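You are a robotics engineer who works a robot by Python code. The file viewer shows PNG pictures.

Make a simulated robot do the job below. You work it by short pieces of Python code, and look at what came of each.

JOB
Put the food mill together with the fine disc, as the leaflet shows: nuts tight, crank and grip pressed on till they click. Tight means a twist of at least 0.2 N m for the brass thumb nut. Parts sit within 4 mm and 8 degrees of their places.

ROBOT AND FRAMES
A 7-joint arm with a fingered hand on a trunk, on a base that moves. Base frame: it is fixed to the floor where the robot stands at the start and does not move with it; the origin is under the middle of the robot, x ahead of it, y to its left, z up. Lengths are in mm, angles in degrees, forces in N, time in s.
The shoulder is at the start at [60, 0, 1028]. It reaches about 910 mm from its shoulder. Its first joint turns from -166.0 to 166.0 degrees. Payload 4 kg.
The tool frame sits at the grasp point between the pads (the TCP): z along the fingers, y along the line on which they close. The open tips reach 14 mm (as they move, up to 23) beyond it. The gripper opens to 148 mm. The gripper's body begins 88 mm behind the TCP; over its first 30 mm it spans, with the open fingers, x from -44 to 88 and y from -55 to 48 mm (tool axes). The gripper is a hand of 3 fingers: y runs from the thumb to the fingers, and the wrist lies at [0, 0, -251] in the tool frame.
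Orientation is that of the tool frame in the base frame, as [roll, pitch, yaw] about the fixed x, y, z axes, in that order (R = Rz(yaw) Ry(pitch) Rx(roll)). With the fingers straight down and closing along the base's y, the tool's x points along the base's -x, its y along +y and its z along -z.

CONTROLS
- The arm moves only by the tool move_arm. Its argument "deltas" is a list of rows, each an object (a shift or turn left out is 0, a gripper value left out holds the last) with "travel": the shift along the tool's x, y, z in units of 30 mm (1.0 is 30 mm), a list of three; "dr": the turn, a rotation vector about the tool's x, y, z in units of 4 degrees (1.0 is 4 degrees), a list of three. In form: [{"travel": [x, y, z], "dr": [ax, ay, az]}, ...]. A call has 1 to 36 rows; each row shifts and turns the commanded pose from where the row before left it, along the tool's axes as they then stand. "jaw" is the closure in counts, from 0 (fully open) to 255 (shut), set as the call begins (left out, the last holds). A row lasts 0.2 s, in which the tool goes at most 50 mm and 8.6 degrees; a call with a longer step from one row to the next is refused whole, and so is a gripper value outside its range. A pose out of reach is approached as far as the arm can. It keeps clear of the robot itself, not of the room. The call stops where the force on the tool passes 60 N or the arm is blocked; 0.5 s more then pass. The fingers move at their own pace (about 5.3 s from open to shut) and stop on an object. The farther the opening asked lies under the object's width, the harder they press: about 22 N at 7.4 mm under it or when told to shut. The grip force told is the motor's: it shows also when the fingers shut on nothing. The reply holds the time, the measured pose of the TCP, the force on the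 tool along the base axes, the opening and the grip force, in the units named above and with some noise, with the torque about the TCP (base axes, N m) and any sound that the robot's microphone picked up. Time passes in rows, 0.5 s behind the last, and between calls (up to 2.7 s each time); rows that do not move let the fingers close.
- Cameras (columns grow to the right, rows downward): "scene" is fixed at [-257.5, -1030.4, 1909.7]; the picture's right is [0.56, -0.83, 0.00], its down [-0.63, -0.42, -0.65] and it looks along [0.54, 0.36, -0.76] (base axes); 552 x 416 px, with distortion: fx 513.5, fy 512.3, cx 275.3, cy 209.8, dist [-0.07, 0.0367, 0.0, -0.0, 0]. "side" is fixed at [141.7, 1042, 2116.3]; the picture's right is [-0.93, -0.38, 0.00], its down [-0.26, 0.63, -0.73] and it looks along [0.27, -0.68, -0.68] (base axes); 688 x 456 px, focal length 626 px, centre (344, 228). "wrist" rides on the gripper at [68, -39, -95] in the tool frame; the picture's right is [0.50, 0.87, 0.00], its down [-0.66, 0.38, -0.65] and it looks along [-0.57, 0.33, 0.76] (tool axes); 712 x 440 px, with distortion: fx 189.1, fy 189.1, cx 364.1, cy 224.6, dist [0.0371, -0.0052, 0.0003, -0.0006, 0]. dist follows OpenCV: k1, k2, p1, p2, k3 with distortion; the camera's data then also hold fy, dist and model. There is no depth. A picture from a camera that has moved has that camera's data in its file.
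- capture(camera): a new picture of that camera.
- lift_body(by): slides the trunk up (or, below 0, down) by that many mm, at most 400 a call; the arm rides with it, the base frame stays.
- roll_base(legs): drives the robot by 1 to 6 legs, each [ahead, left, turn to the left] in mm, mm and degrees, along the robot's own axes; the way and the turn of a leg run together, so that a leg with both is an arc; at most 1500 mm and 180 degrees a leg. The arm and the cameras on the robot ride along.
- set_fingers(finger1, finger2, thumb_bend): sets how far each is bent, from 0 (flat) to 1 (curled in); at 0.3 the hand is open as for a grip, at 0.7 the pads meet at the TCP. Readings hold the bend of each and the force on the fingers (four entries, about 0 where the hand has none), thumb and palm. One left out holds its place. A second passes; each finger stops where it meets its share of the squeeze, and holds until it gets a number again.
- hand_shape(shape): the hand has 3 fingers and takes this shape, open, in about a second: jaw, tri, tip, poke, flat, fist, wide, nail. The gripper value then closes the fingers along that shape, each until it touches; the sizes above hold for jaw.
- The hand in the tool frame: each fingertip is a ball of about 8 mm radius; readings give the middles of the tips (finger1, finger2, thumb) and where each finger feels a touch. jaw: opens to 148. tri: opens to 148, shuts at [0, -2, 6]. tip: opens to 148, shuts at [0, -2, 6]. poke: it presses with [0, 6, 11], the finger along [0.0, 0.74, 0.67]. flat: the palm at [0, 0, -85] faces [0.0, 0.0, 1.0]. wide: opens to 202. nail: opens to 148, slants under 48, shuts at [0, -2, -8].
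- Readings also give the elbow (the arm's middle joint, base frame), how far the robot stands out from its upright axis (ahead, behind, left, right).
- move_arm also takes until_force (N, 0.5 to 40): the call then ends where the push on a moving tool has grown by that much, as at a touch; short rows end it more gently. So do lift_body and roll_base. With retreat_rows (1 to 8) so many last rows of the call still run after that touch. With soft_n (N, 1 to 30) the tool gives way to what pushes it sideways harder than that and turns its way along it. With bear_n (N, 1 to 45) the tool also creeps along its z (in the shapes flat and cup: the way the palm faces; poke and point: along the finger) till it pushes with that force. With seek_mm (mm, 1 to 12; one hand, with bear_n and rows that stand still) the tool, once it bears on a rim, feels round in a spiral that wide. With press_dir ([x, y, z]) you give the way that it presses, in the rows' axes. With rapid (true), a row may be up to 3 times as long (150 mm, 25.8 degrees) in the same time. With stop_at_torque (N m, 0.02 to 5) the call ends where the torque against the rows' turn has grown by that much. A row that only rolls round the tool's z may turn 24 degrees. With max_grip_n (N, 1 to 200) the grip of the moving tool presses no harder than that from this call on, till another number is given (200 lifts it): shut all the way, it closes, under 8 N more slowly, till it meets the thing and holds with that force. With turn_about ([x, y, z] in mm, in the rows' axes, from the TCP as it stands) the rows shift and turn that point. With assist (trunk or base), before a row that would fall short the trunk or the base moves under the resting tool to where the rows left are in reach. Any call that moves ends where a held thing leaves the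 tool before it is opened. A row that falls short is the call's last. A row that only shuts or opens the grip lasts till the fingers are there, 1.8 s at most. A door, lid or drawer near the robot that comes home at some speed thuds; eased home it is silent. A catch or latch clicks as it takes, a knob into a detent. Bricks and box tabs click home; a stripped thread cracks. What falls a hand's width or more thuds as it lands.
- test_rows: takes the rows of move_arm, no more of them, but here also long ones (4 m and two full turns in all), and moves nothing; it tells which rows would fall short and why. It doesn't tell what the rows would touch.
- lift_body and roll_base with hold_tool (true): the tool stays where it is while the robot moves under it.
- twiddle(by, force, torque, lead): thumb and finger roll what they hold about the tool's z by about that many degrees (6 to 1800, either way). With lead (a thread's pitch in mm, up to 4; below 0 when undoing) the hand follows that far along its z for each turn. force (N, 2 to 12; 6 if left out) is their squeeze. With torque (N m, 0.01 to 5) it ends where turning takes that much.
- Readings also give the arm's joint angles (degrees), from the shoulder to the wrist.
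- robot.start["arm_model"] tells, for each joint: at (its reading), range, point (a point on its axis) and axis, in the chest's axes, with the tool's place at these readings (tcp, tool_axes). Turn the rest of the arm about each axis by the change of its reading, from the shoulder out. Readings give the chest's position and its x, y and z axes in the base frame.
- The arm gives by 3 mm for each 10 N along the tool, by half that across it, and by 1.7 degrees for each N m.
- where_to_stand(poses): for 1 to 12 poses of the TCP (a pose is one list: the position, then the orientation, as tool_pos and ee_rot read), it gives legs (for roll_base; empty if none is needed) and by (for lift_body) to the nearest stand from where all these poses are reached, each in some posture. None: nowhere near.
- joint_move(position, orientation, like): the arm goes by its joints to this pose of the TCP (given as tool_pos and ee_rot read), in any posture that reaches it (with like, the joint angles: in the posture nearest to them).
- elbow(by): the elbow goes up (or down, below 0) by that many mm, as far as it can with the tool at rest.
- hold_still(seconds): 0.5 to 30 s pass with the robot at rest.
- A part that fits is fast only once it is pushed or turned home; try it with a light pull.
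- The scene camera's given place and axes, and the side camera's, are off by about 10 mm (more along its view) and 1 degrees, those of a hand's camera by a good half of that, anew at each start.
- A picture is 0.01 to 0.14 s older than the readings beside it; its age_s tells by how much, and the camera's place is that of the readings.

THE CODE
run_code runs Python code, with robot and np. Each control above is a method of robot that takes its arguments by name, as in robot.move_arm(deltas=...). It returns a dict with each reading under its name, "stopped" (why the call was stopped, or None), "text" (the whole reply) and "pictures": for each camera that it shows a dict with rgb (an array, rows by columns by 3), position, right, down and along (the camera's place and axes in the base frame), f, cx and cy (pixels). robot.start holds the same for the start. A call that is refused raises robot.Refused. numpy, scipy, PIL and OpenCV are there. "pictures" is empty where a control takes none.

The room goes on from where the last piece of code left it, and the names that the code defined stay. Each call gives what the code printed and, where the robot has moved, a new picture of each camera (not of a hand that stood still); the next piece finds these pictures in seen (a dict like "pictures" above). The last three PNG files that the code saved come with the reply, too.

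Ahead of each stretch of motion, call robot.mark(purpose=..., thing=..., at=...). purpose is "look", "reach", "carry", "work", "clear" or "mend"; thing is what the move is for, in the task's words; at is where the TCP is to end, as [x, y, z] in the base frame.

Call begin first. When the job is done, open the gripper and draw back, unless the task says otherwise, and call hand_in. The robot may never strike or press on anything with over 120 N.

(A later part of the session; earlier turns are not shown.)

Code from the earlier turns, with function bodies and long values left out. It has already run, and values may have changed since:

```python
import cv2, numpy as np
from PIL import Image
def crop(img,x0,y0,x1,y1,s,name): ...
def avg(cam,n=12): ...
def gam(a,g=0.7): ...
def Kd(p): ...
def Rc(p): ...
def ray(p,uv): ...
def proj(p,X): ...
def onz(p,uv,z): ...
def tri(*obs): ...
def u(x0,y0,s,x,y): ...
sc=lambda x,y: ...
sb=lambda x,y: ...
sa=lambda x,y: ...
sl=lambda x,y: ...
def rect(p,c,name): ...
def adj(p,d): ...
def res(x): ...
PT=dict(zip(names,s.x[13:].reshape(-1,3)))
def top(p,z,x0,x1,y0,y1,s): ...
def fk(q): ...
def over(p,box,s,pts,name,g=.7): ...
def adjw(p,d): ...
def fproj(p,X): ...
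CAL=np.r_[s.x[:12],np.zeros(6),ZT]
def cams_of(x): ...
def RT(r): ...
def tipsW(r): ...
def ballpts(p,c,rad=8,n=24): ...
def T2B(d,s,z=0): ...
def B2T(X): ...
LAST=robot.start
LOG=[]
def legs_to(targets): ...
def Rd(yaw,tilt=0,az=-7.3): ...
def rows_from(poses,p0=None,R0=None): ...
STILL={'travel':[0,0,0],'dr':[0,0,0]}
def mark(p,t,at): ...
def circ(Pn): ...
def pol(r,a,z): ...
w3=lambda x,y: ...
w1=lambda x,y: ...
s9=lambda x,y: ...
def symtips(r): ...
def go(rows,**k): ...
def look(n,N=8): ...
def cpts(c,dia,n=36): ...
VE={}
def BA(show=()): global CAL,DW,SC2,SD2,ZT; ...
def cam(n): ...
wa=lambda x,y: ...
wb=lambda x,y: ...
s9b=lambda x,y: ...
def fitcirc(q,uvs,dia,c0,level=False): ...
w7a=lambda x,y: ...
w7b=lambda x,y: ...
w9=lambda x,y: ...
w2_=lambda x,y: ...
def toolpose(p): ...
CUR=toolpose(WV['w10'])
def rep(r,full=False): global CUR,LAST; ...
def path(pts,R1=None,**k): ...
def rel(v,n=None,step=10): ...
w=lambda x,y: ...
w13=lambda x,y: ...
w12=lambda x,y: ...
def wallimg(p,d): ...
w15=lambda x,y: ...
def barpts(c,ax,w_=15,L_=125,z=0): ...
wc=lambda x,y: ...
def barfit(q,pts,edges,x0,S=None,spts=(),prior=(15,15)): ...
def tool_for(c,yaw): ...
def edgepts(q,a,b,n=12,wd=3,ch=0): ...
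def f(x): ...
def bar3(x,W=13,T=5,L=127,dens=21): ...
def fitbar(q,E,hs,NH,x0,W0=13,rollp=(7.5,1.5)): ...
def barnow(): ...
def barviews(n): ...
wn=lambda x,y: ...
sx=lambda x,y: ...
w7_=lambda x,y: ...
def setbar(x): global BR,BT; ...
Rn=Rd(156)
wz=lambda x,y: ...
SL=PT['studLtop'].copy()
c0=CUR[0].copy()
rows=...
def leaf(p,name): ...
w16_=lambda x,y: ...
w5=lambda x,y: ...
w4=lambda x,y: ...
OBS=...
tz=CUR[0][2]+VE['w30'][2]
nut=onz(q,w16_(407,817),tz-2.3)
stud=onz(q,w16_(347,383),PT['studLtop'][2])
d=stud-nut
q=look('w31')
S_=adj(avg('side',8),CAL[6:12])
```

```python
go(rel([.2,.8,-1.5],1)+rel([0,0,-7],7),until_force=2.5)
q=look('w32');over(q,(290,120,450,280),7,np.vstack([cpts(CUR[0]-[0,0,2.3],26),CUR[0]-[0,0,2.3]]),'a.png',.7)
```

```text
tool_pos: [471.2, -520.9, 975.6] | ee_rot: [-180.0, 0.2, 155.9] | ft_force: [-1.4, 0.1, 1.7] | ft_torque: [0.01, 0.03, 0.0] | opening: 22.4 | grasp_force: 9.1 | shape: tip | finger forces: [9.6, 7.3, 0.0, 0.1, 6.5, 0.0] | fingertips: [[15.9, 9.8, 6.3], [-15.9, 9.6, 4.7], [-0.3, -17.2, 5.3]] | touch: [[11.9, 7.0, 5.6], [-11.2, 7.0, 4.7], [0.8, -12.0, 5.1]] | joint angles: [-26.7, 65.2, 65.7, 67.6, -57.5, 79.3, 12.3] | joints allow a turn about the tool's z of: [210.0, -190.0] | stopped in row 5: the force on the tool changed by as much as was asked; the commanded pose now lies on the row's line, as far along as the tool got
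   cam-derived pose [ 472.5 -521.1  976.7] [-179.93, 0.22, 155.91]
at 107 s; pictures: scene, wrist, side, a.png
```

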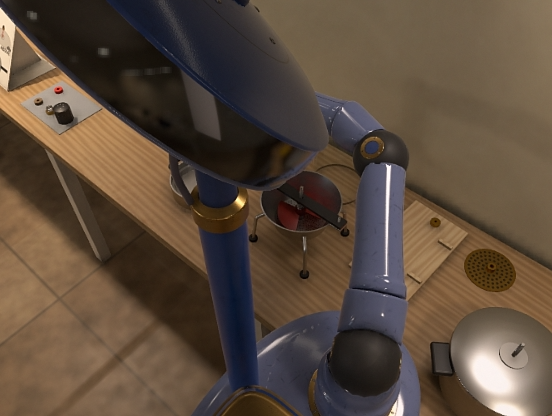

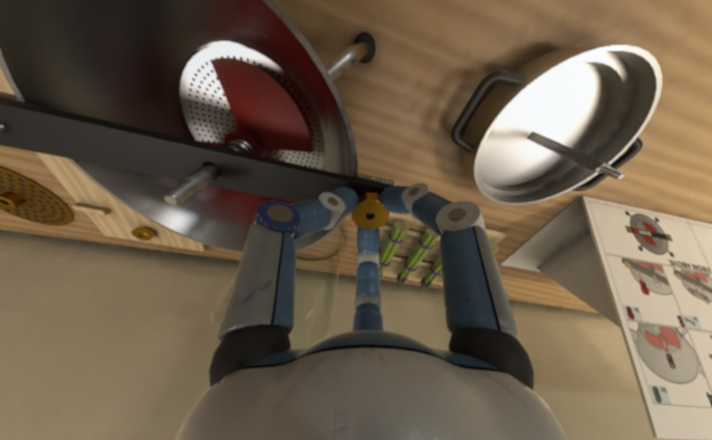

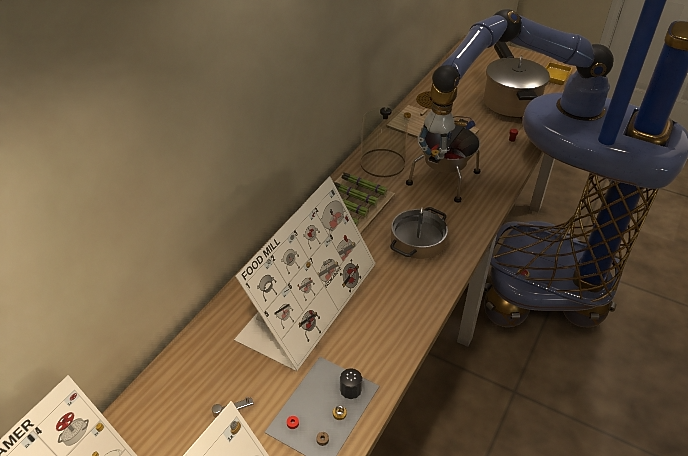

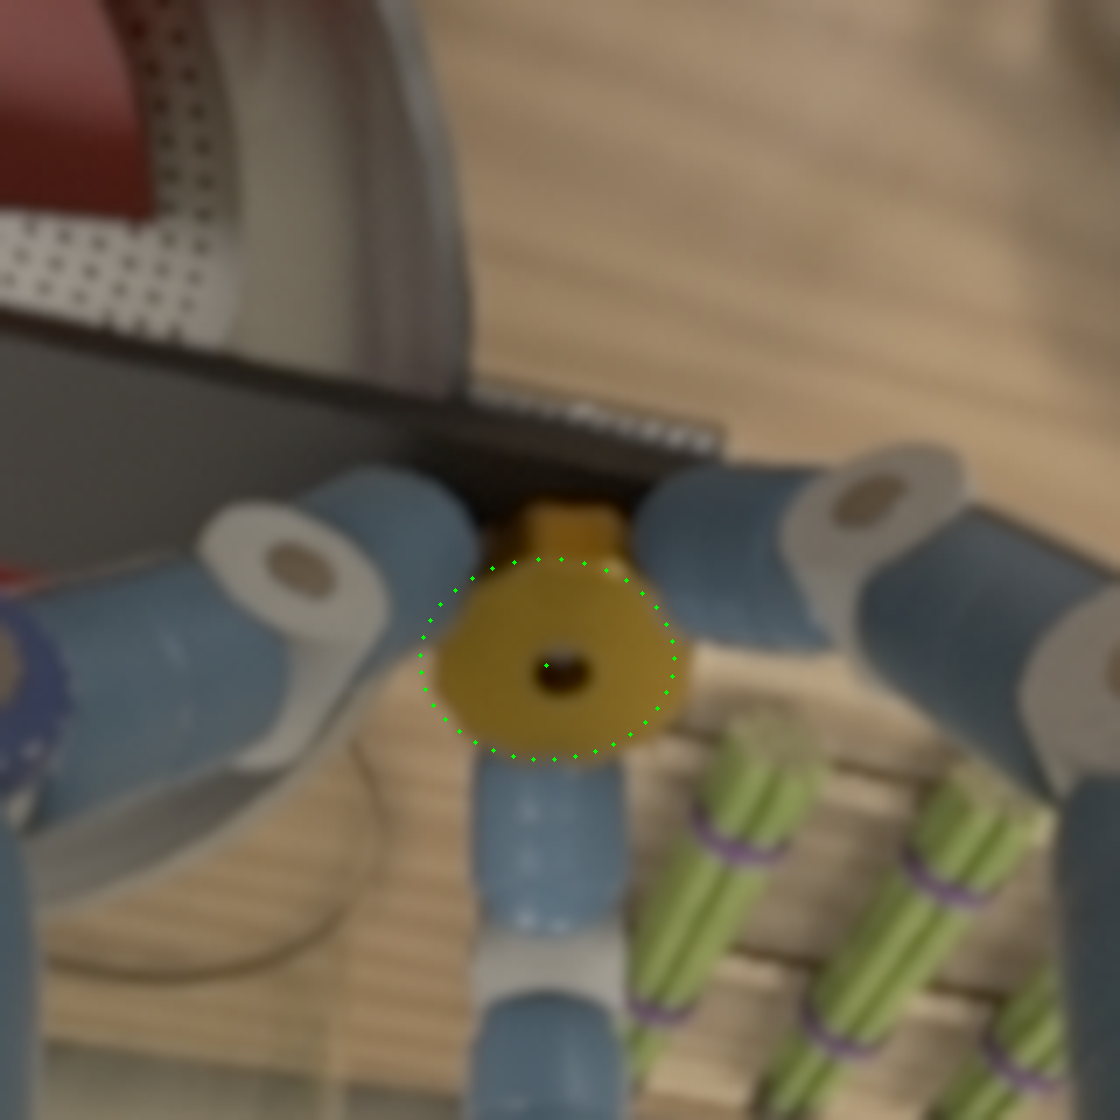

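```python
mark('work','brass thumb nut',[473,-519,972])
rep(robot.twiddle(by=360,force=7,torque=0.3,lead=0.8),True)
q=look('w33');over(q,(290,120,450,280),7,np.vstack([cpts([*SL[:2],974],26),[*SL[:2],974]]),'a.png',.7)
```

```text
clock: 122.6 | tool_pos: [471.9, -518.9, 974.5] | ee_rot: [-179.9, -0.1, -24.1] | ft_force: [-0.4, 0.2, 0.0] | mean force: [-0.73, 0.61, 0.38] | ft_torque: [0.01, 0.01, 0.02] | opening: 29.5 | grasp_force: 0.0 | shape: tip | bend: [0.61, 0.62, 0.62] | finger forces: [0.1, 0.0, 0.0, 0.0, 0.0, 0.0] | fingertips: [[19.9, 12.4, 6.6], [-19.9, 11.8, 5.8], [0.0, -22.6, 5.9]] | joint angles: [-62.0, 49.3, -9.0, 66.8, 7.4, 64.5, 159.4] | elbow: [259.3, -740.1, 1332.1] | trunk travel left (down, up): [-575.0, 15.0] | robot x, y, heading: [29.4, -955.9, -7.7] | stands out: [483.0, 316.0, 557.0, 305.0] | chest position: [32.0, -955.1, 1140.7] | chest axes: [[0.9911, -0.1328, -0.0001], [0.1328, 0.9911, -0.0002], [0.0001, 0.0002, 1.0]] | fingers rolled: 360.0 | strokes: 3
   cam-derived pose [ 471.8 -517.1  975. ] [179.93, -0.04, -24.18]
at 123 s; pictures: scene, wrist, side, a.png
```

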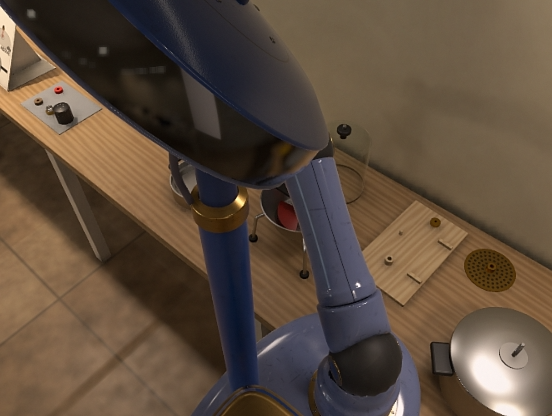

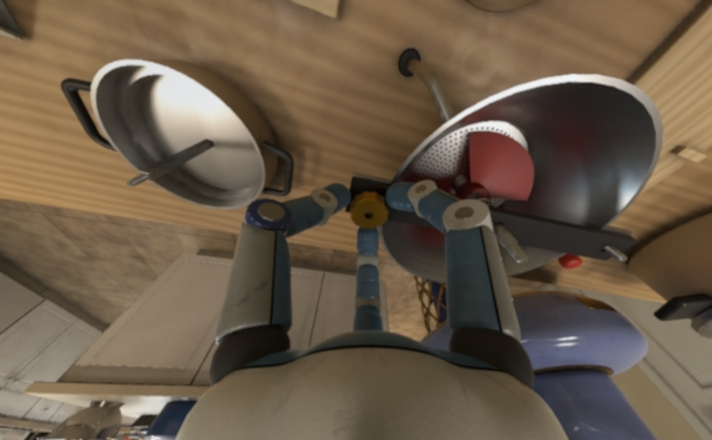

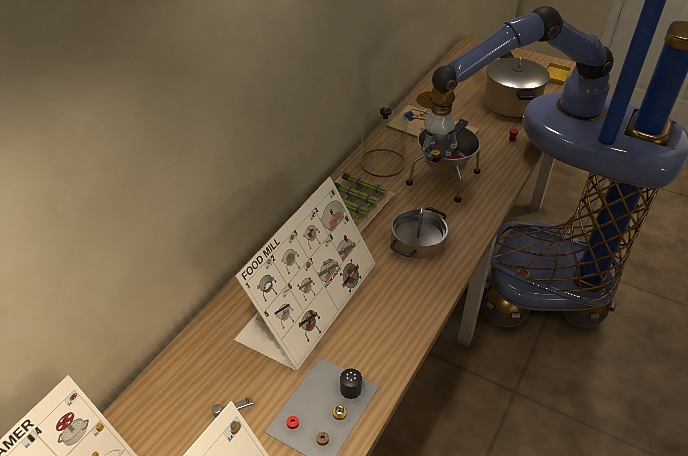

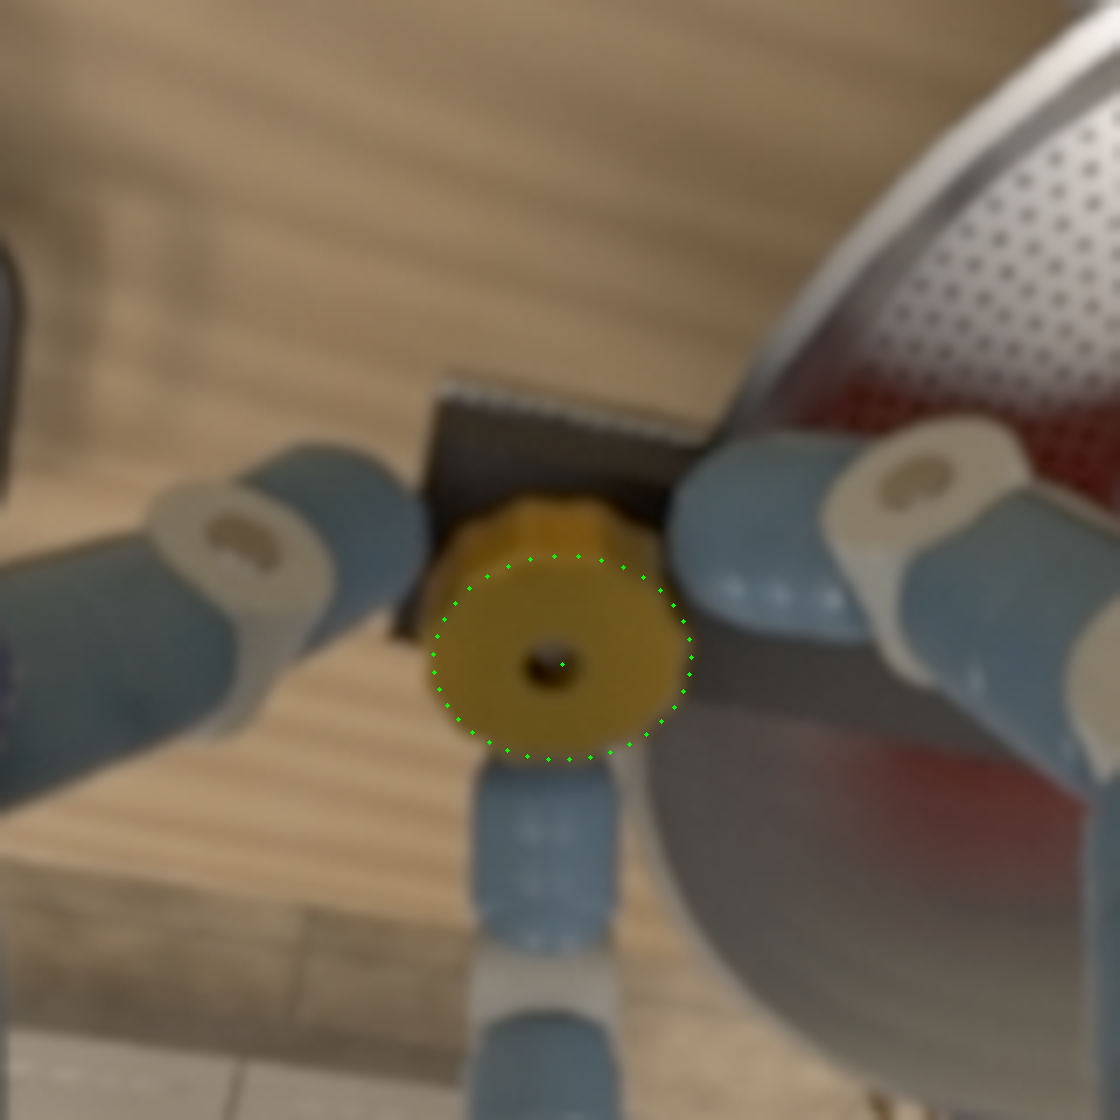

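```python
def spin(deg,dz=0,rate=23.5):
    n=max(1,int(np.ceil(abs(deg)/rate)));return [{'travel':[0,0,dz/n/30],'dr':[0,0,deg/n/4]} for i in range(n)]
def brief(r):
    global LAST,CUR;LAST=r;LOG.append({k:v for k,v in r.items() if k!='pictures'});CUR=toolpose(r['pictures']['wrist'] if r['pictures'] else robot.capture(camera='wrist')['pictures']['wrist'])
    known={'stopped','text','clock','tool_pos','ee_rot','ft_force','ft_torque','opening','grasp_force','shape','bend','finger forces','fingertips','joint angles','elbow','trunk travel left (down, up)','robot x, y, heading','stands out','chest position','chest axes','pictures',"joints allow a turn about the tool's z of"}
    print(r['clock'],r['tool_pos'],CUR[0],'yaw',r['ee_rot'][2],'j7',r['joint angles'][6],'F',r['ft_force'],'T',r['ft_torque'],'op',r['opening'],'ff',r['finger forces'],{k:v for k,v in r.items() if k not in known},r['stopped']);return r
brief(robot.move_arm(deltas=spin(-300),jaw=198))
brief(robot.move_arm(deltas=[STILL],jaw=255,max_grip_n=9))
brief(robot.move_arm(deltas=spin(282,.7),stop_at_torque=0.12))
q=look('w34');over(q,(290,120,450,280),7,np.vstack([cpts([*SL[:2],973],26),[*SL[:2],973]]),'a.png',.7)
```

```text
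125.8 [472.3, -519.3, 974.9] [ 471.9 -517.5  975.9] yaw -84.2 j7 -113.7 F [0.2, -0.6, 0.2] T [-0.02, -0.02, 0.0] op 31.6 ff [0.0, 0.0, 0.0, 0.0, 0.0, 0.0] {} None
127.8 [471.6, -518.4, 974.2] [ 471.6 -517.8  975.6] yaw -84.1 j7 -113.7 F [0.9, -1.4, -0.8] T [-0.04, -0.05, -0.03] op 20.5 ff [7.5, 6.0, 0.1, 0.1, 7.2, 0.1] {'mean force': [0.33, -0.83, 0.34], 'touch': [[11.8, 6.4, 5.8], [-10.4, 5.2, 5.7], [-1.5, -13.0, 6.7]]} None
130.7 [472.3, -518.5, 974.2] [ 471.8 -517.3  974.7] yaw -6.6 j7 142.9 F [2.0, -1.8, -0.7] T [-0.07, -0.01, 0.03] op 22.3 ff [8.9, 7.7, 0.1, 0.0, 7.6, 0.0] {'touch': [[10.7, 8.5, 5.7], [-11.6, 5.9, 5.2], [-1.2, -11.8, 4.8]]} None
at 131 s; pictures: scene, wrist, side, a.png
```

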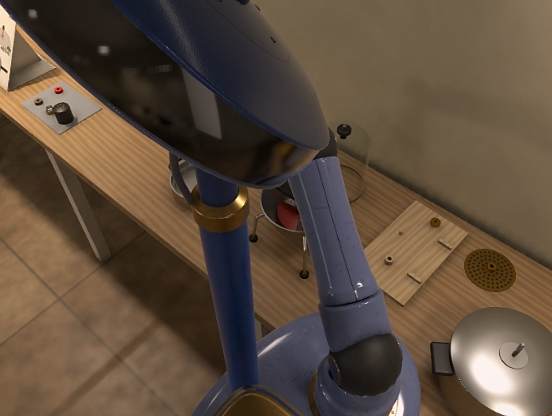

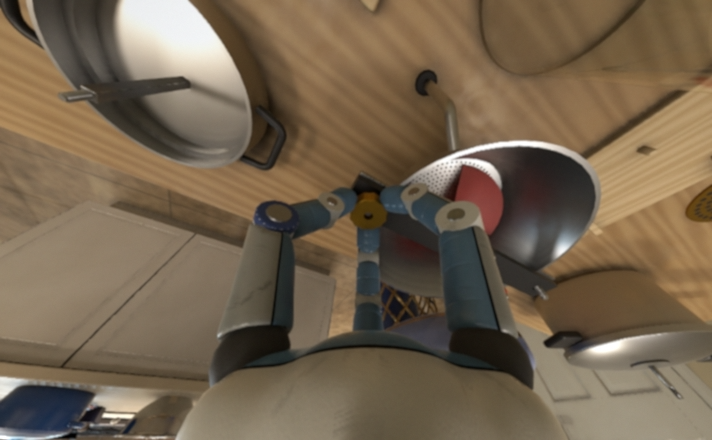

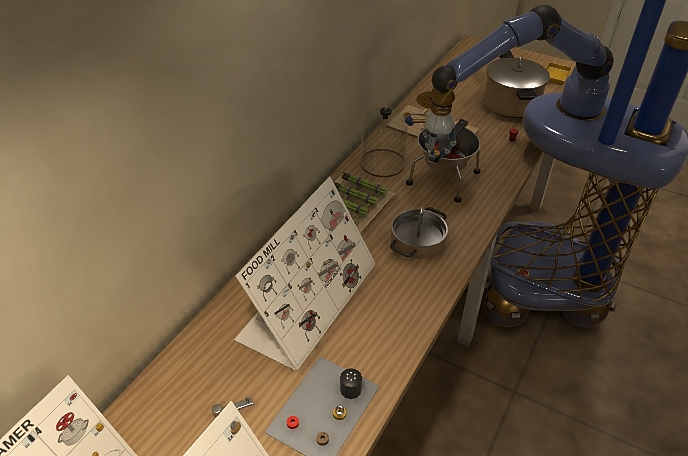

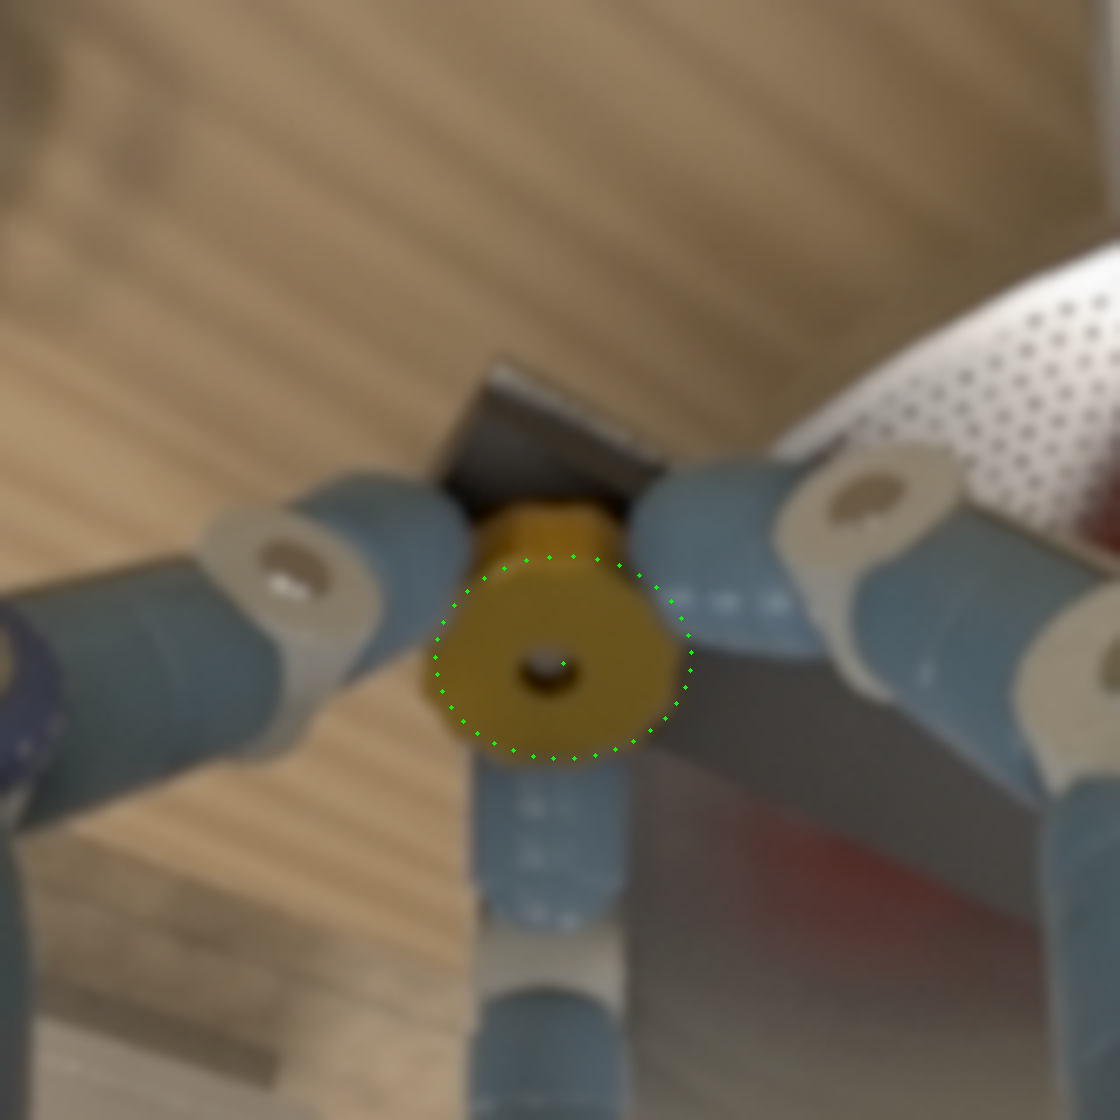

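```python
def stroke(back=282,fwd=282,dz=.7,shift=None,grip=9,tq=.12):
    rows=spin(-back)
    brief(robot.move_arm(deltas=[STILL],jaw=198))
    if shift is not None: rows[0]['travel']=(CUR[1].T@np.array(shift,float)/30).tolist()
    brief(robot.move_arm(deltas=rows))
    brief(robot.move_arm(deltas=[STILL],jaw=255,max_grip_n=grip))
    return brief(robot.move_arm(deltas=spin(fwd,dz),stop_at_torque=tq))
r=stroke(300,300,.75,[.4,-.4,0])
if not r['stopped']: r=stroke(300,300,.7)
q=look('w35');over(q,(290,120,450,280),7,np.vstack([cpts([*SL[:2],971],26),[*SL[:2],971]]),'a.png',.7)
```

```text
132.0 [470.5, -518.3, 975.0] [ 471.1 -519.1  975.6] yaw -6.2 j7 142.6 F [0.3, 0.4, -0.2] T [-0.04, 0.0, -0.03] op 33.1 ff [0.0, 0.0, 0.1, 0.1, 0.0, 0.0] {'mean force': [0.82, -1.09, -0.67]} None
135.3 [472.0, -517.0, 976.3] [ 472.8 -517.1  975.1] yaw -65.9 j7 -130.4 F [0.0, 0.6, -0.2] T [-0.04, -0.02, -0.02] op 33.9 ff [0.0, 0.1, 0.0, 0.1, 0.0, 0.1] {} None
136.4 [471.7, -516.9, 975.9] [ 472.5 -517.   974.6] yaw -66.1 j7 -130.2 F [-1.0, 0.6, -0.1] T [-0.01, 0.01, -0.03] op 23.2 ff [5.3, 5.0, 0.0, 0.0, 4.3, 0.1] {'mean force': [-0.28, -0.19, 0.02], 'touch': [[12.8, 5.7, 6.0], [-10.0, 7.0, 5.2], [0.8, -12.1, 5.0]]} None
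139.5 [472.1, -518.0, 973.4] [ 472.  -517.4  973.5] yaw -6.4 j7 143.4 F [-2.3, -2.3, -0.6] T [-0.03, 0.0, 0.01] op 23.0 ff [8.5, 7.1, 0.1, 0.1, 6.7, 0.0] {'touch': [[12.3, 7.1, 5.5], [-10.8, 7.4, 4.8], [1.4, -11.8, 5.6]]} None
140.8 [472.1, -519.0, 973.4] [ 473.1 -516.3  973.4] yaw -6.0 j7 143.0 F [-0.1, -0.5, -0.4] T [-0.05, 0.0, 0.01] op 32.5 ff [0.0, 0.0, 0.0, 0.0, 0.0, 0.1] {'mean force': [-1.2, -0.66, 0.04]} None
143.9 [471.8, -519.1, 973.7] [ 472.8 -517.7  974.3] yaw -66.0 j7 -130.1 F [-0.5, 0.6, 0.0] T [-0.01, 0.03, 0.0] op 32.2 ff [0.0, 0.0, 0.0, 0.0, 0.1, 0.0] {} None
144.9 [472.1, -519.0, 973.6] [ 473.3 -516.2  974.2] yaw -66.3 j7 -129.9 F [1.8, 0.3, 0.6] T [-0.02, -0.02, 0.03] op 19.4 ff [6.7, 4.7, 0.0, 0.0, 6.4, 0.1] {'mean force': [0.16, -0.09, 0.55], 'touch': [[12.1, 7.7, 6.8], [-10.3, 6.4, 5.9], [0.8, -13.3, 6.3]]} None
146.4 [473.9, -514.8, 973.1] [ 474.  -515.6  973.7] yaw -149.5 j7 -52.6 F [-1.0, 2.5, -0.3] T [0.02, 0.08, -0.06] op 18.5 ff [11.9, 5.8, 0.0, 0.0, 6.0, 0.0] {'touch': [[15.0, 12.5, 7.5], [-5.3, 3.1, 3.8], [3.1, -10.6, 6.0]], 'stopped in row 6': 'the torque grew by the amount asked; the commanded pose is now the measured one'} stopped in row 6: the torque grew by the amount asked; the commanded pose is now the measured one
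at 146 s; pictures: scene, wrist, side, a.png
```

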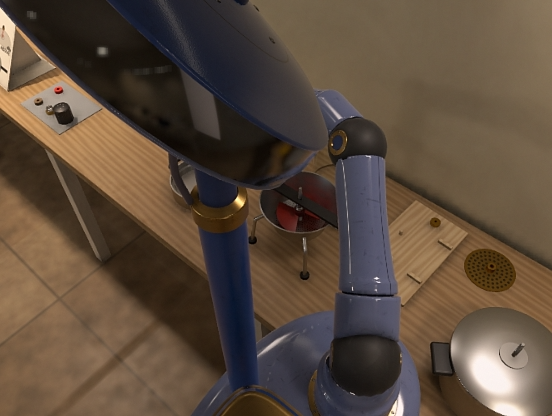

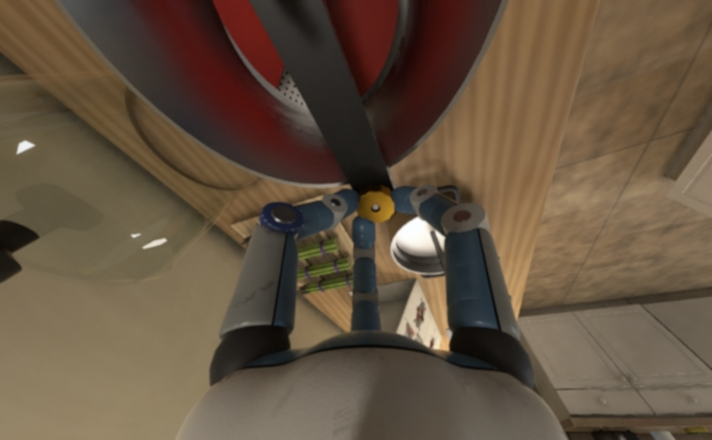

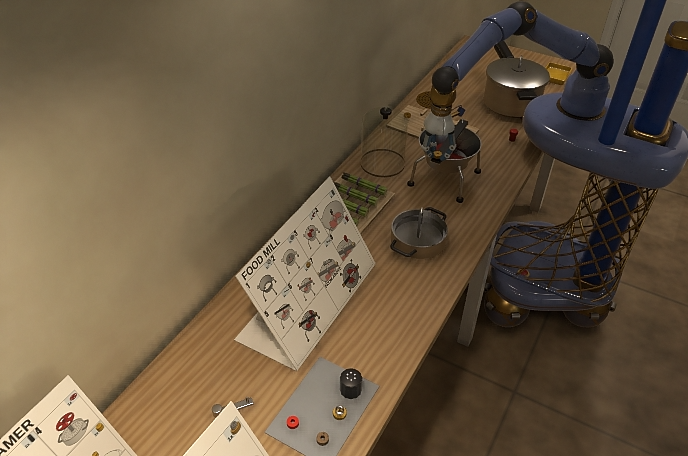

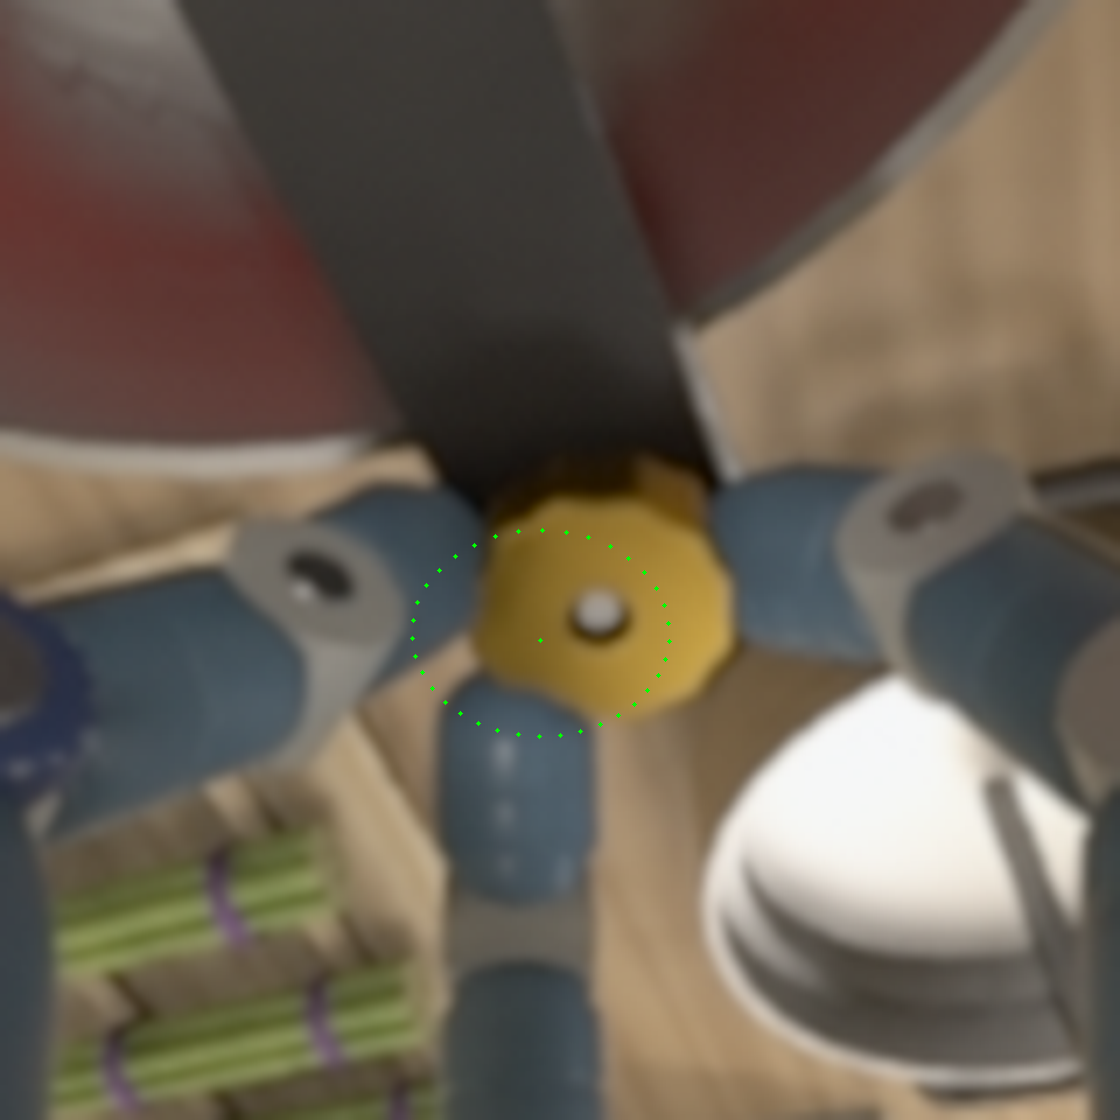

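```python
mark('mend','brass thumb nut',CUR[0])
brief(robot.move_arm(deltas=[STILL],jaw=178))
q=look('w36');over(q,(290,120,450,280),7,np.vstack([cpts([*SL[:2],971],26),[*SL[:2],971]]),'a.png',.7)
S=adj(avg('scene',8),CAL[:6]);over(S,(235,160,360,290),8,[PT[k] for k in('foot FL','foot FR','st2','studRtop')],'b.png')
S_=adj(avg('side',8),CAL[6:12]);over(S_,(395,105,495,210),10,[PT[k] for k in('foot FL','foot FR','foot BL','studLtop','studRtop')],'c.png')
```

```text
147.7 [474.6, -517.2, 973.4] [ 476.  -517.4  973.1] yaw -149.6 j7 -52.5 F [-1.3, -0.7, 1.2] T [-0.01, -0.01, 0.02] op 46.0 ff [0.0, 0.0, 0.0, 0.1, 0.0, 0.0] {'mean force': [-0.48, 1.12, 0.16]} None
at 148 s; pictures: scene, wrist, side, a.png, b.png, c.png
```

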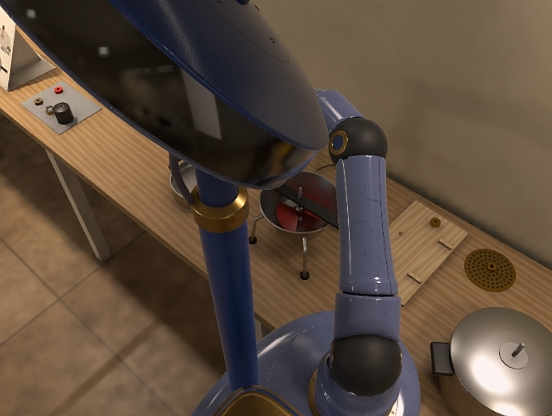

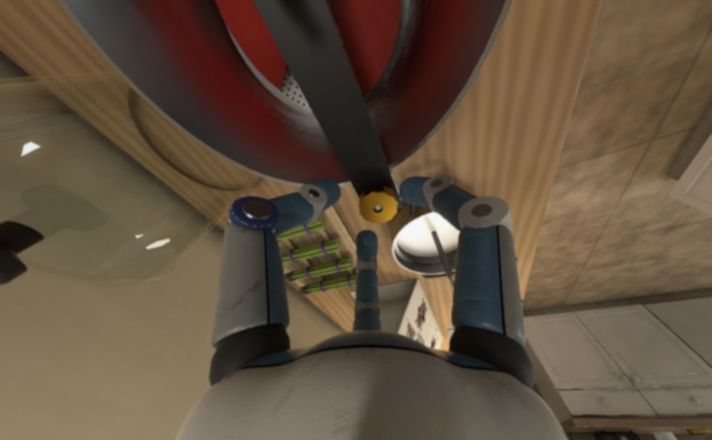

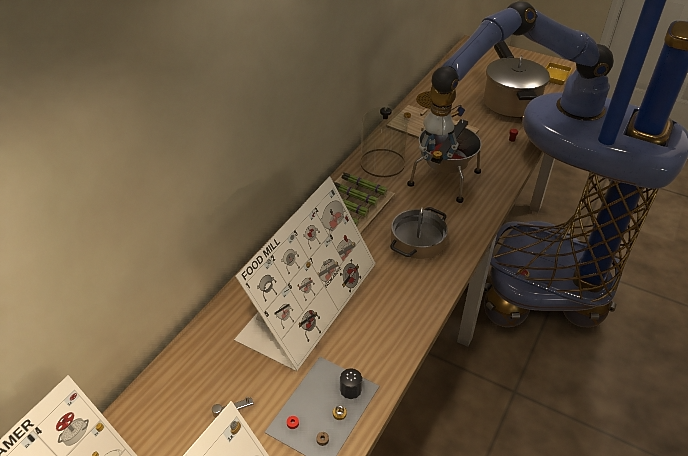

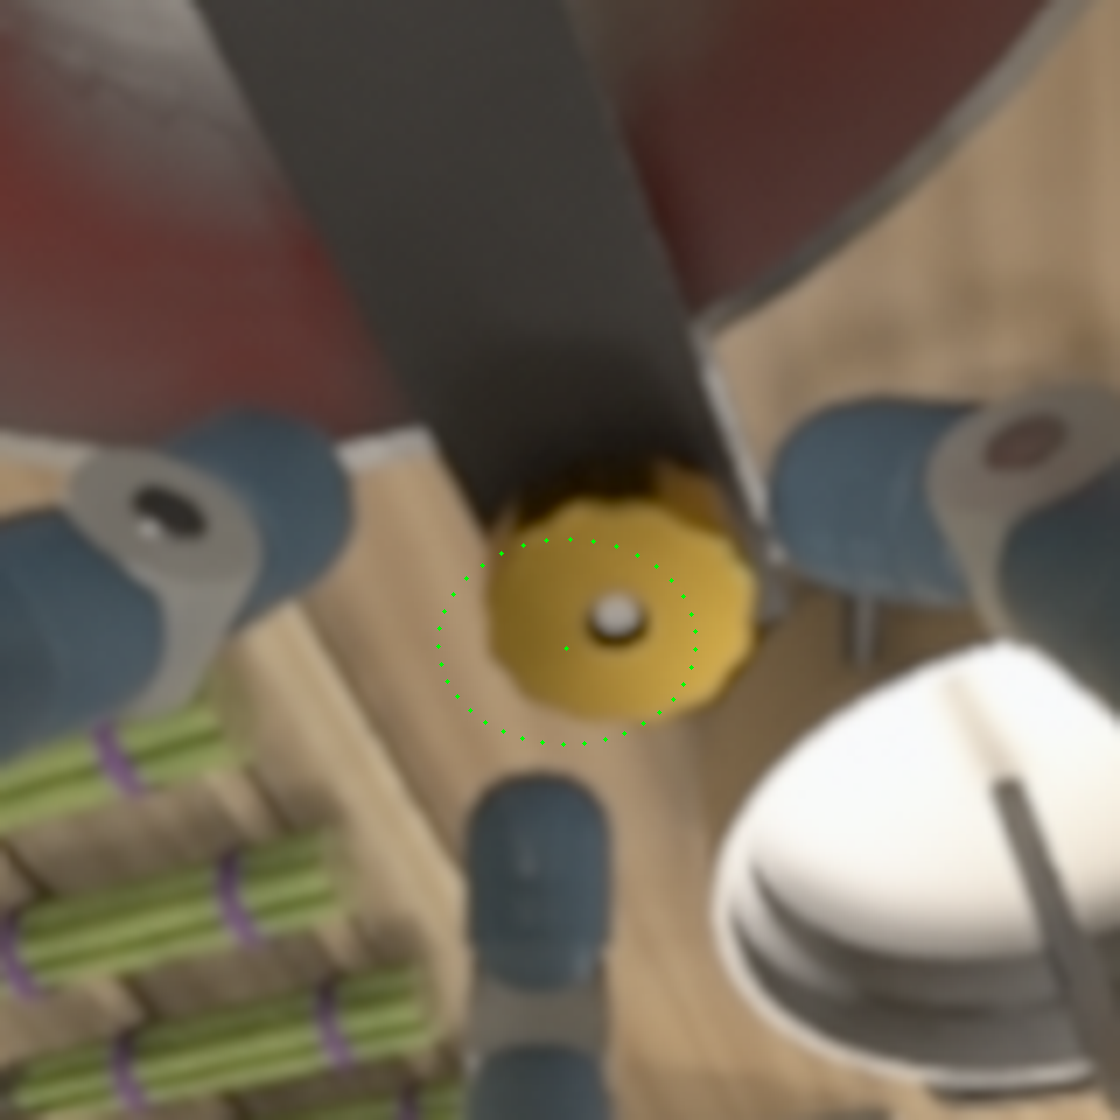

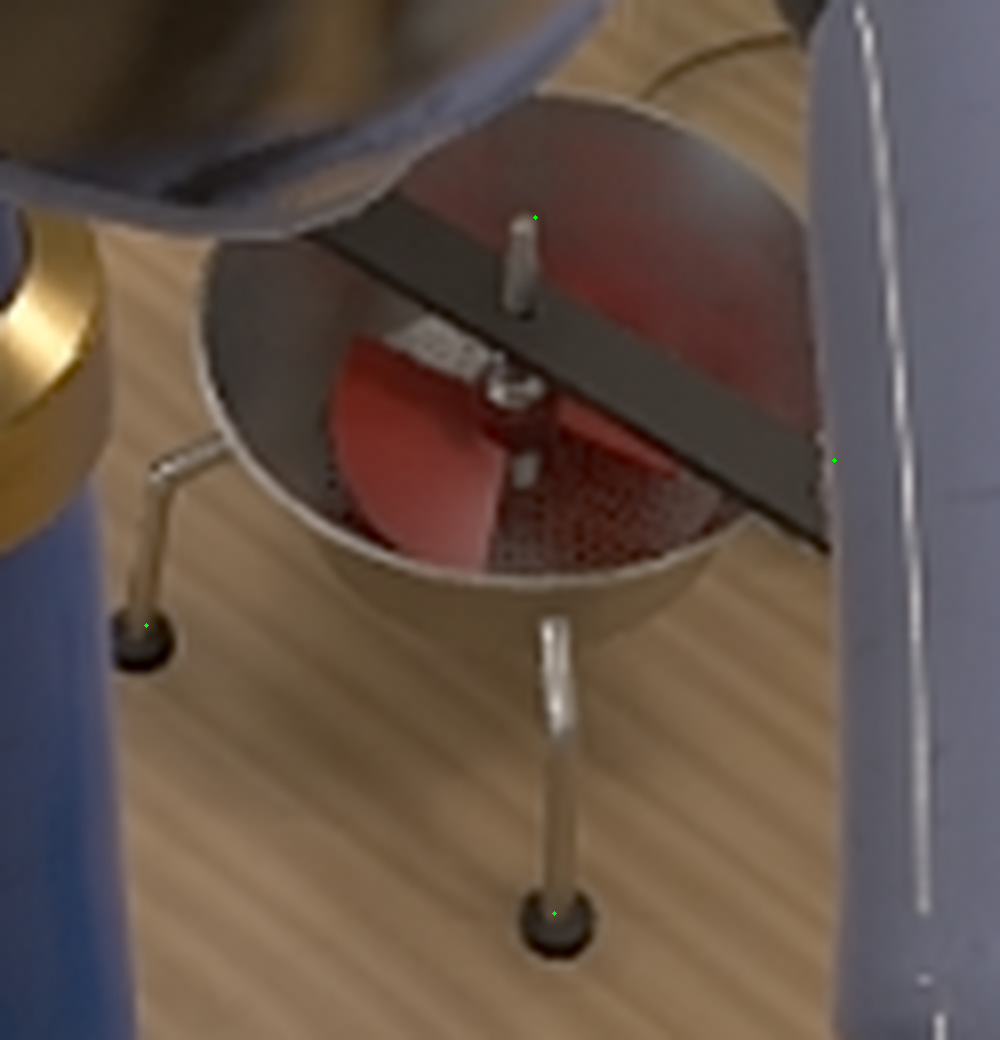

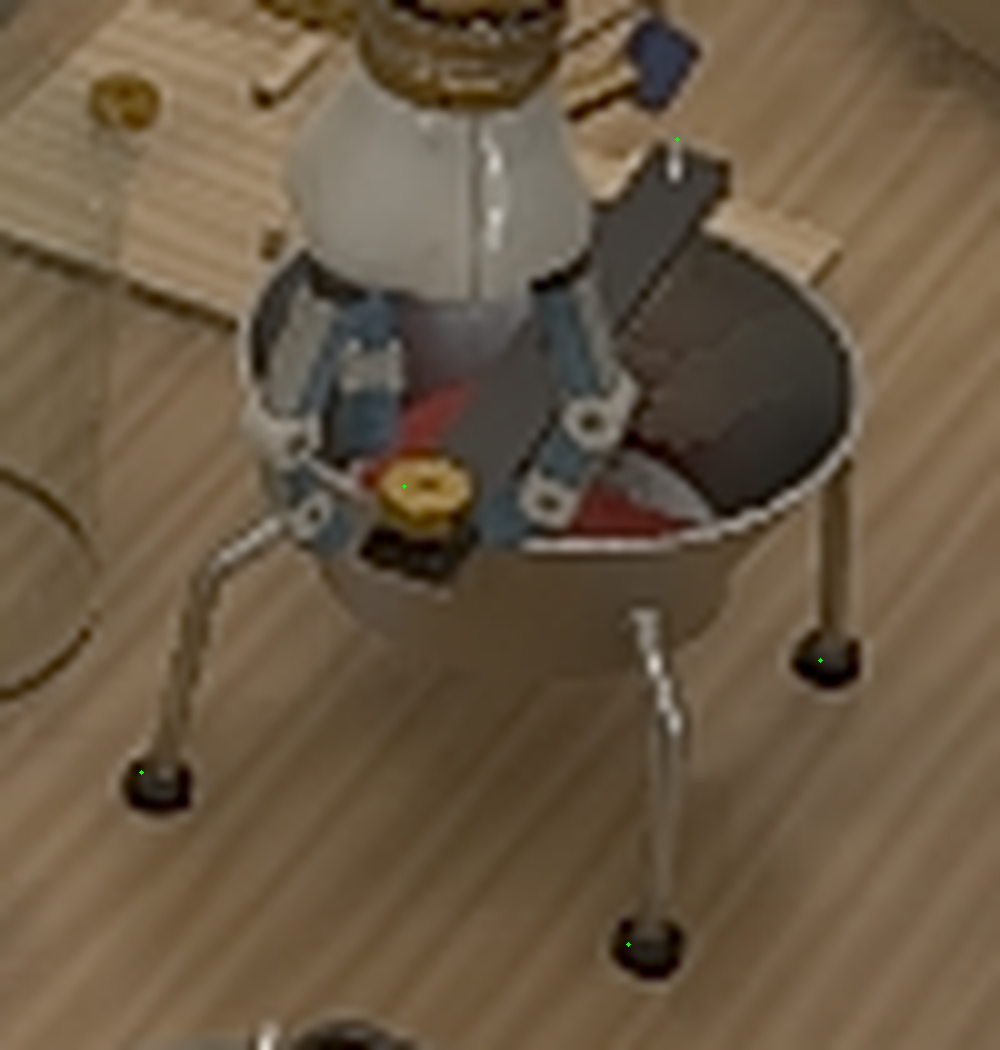

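```python
n=onz(q,wz(617,618),CUR[0][2]-2.6);d=n-CUR[0];print(d)
brief(robot.move_arm(deltas=path([CUR[0]+[d[0],d[1],2]],Rd(-168),step=4,astep=7)))
brief(robot.move_arm(deltas=rel([0,0,-5],7),until_force=1.5,jaw=192))
q=look('w37');over(q,(290,120,450,280),7,np.vstack([cpts(CUR[0]-[0,0,2.],26),CUR[0]-[0,0,2.]]),'a.png',.7)
```

```text
[-8.9 -1.6 -2.6]
149.0 [465.1, -520.0, 975.7] [ 465.8 -518.6  976. ] yaw -168.5 j7 -34.6 F [-0.3, -0.8, 0.0] T [0.02, 0.02, -0.03] op 45.2 ff [0.0, 0.0, 0.1, 0.0, 0.0, 0.0] {} None
151.2 [465.1, -519.5, 972.8] [ 466.5 -518.9  973.5] yaw -168.2 j7 -34.7 F [-0.7, 1.1, 0.8] T [-0.04, -0.02, -0.01] op 36.5 ff [0.1, 0.0, 0.1, 0.1, 1.0, 0.0] {'touch': [None, None, [0.4, -28.5, 14.7]], 'stopped in row 7': "the force on the tool changed by as much as was asked; the commanded pose now lies on the row's line, as far along as the tool got"} stopped in row 7: the force on the tool changed by as much as was asked; the commanded pose now lies on the row's line, as far along as the tool got
at 151 s; pictures: scene, wrist, side, a.png
```

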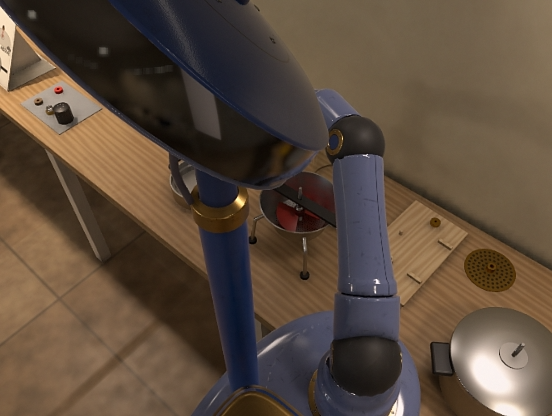

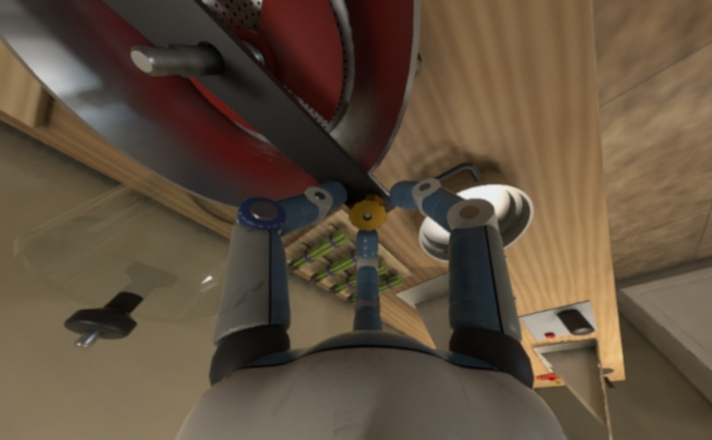

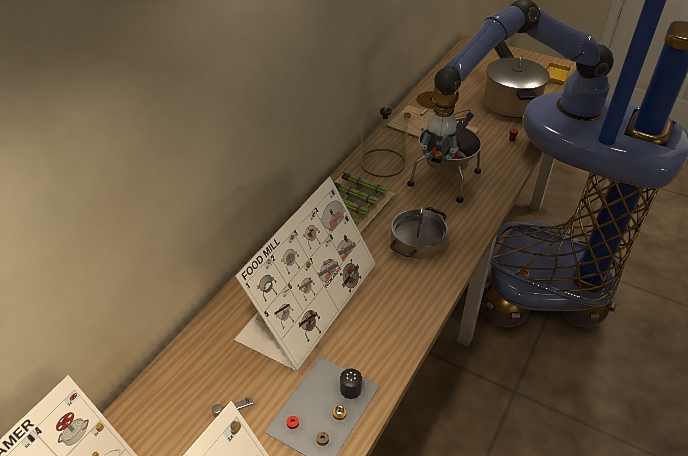

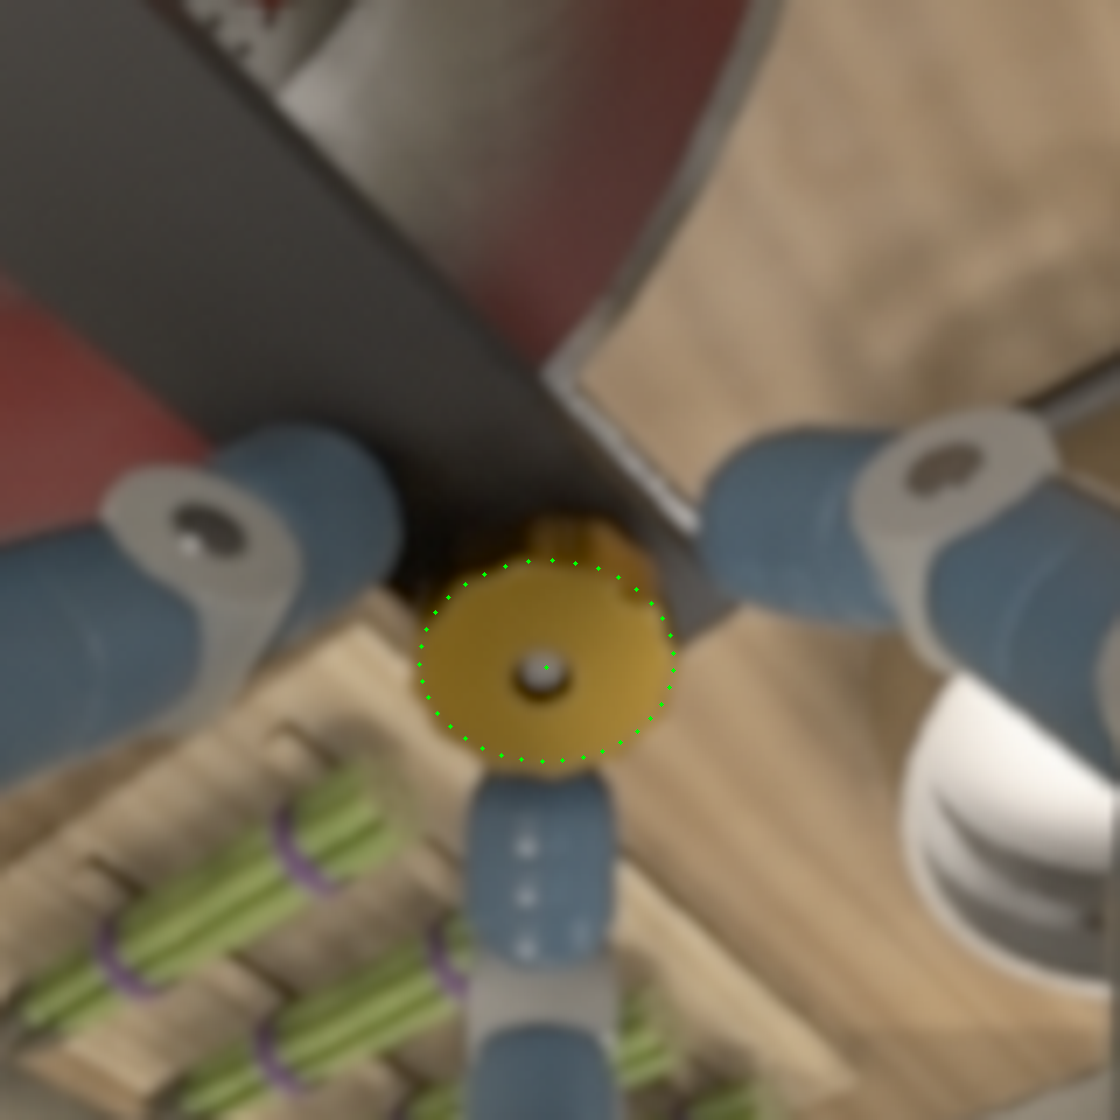

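```python
def hdir(v): v=np.array(v,float).copy();v[2]=0;return v/np.linalg.norm(v)
d=-0.5*hdir(q['right'])+0.7*hdir(q['along'])+[0,0,.7]
mark('work','brass thumb nut',CUR[0]+d)
brief(robot.move_arm(deltas=rel(d,1)+[STILL]*7,jaw=255,max_grip_n=20));print(LAST['fingertips'])
brief(robot.move_arm(deltas=spin(24,0,2),stop_at_torque=.25));print(LAST['fingertips'])
def nutviews(n):
    q=look(n,4);over(q,(290,120,450,280),7,np.vstack([cpts(CUR[0]-[0,0,3.],26),CUR[0]-[0,0,3.]]),'a.png',.7)
    S_=adj(avg('side',6),CAL[6:12]);over(S_,(395,105,495,210),10,[PT[k] for k in('foot FL','foot FR','foot BL','studLtop','studRtop')],'c.png');return q
q=nutviews('w38')
```

```text
153.2 [465.0, -518.9, 973.4] [ 466.7 -519.8  972.7] yaw -168.2 j7 -34.9 F [1.5, 1.0, -0.1] T [0.04, -0.04, -0.02] op 22.1 ff [15.5, 14.8, 0.0, 0.0, 13.4, 0.0] {'mean force': [0.85, 0.7, 0.26], 'touch': [[11.5, 6.6, 6.4], [-9.4, 8.1, 6.0], [0.9, -12.1, 5.0]]} None
[[15.8, 8.9, 5.7], [-15.3, 8.2, 6.0], [-0.2, -17.3, 5.3]]
156.0 [465.1, -519.4, 973.4] [ 467.2 -518.5  972.8] yaw 167.8 j7 -13.4 F [0.8, -2.1, -0.2] T [0.04, -0.02, 0.01] op 21.8 ff [20.3, 17.5, 0.0, 0.0, 17.2, 0.0] {'touch': [[11.6, 6.7, 5.1], [-9.7, 7.4, 5.4], [1.1, -12.3, 5.3]]} None
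[[15.8, 8.9, 5.7], [-14.1, 7.6, 4.5], [-0.2, -17.3, 5.3]]
at 156 s; pictures: scene, wrist, side, a.png, c.png
```

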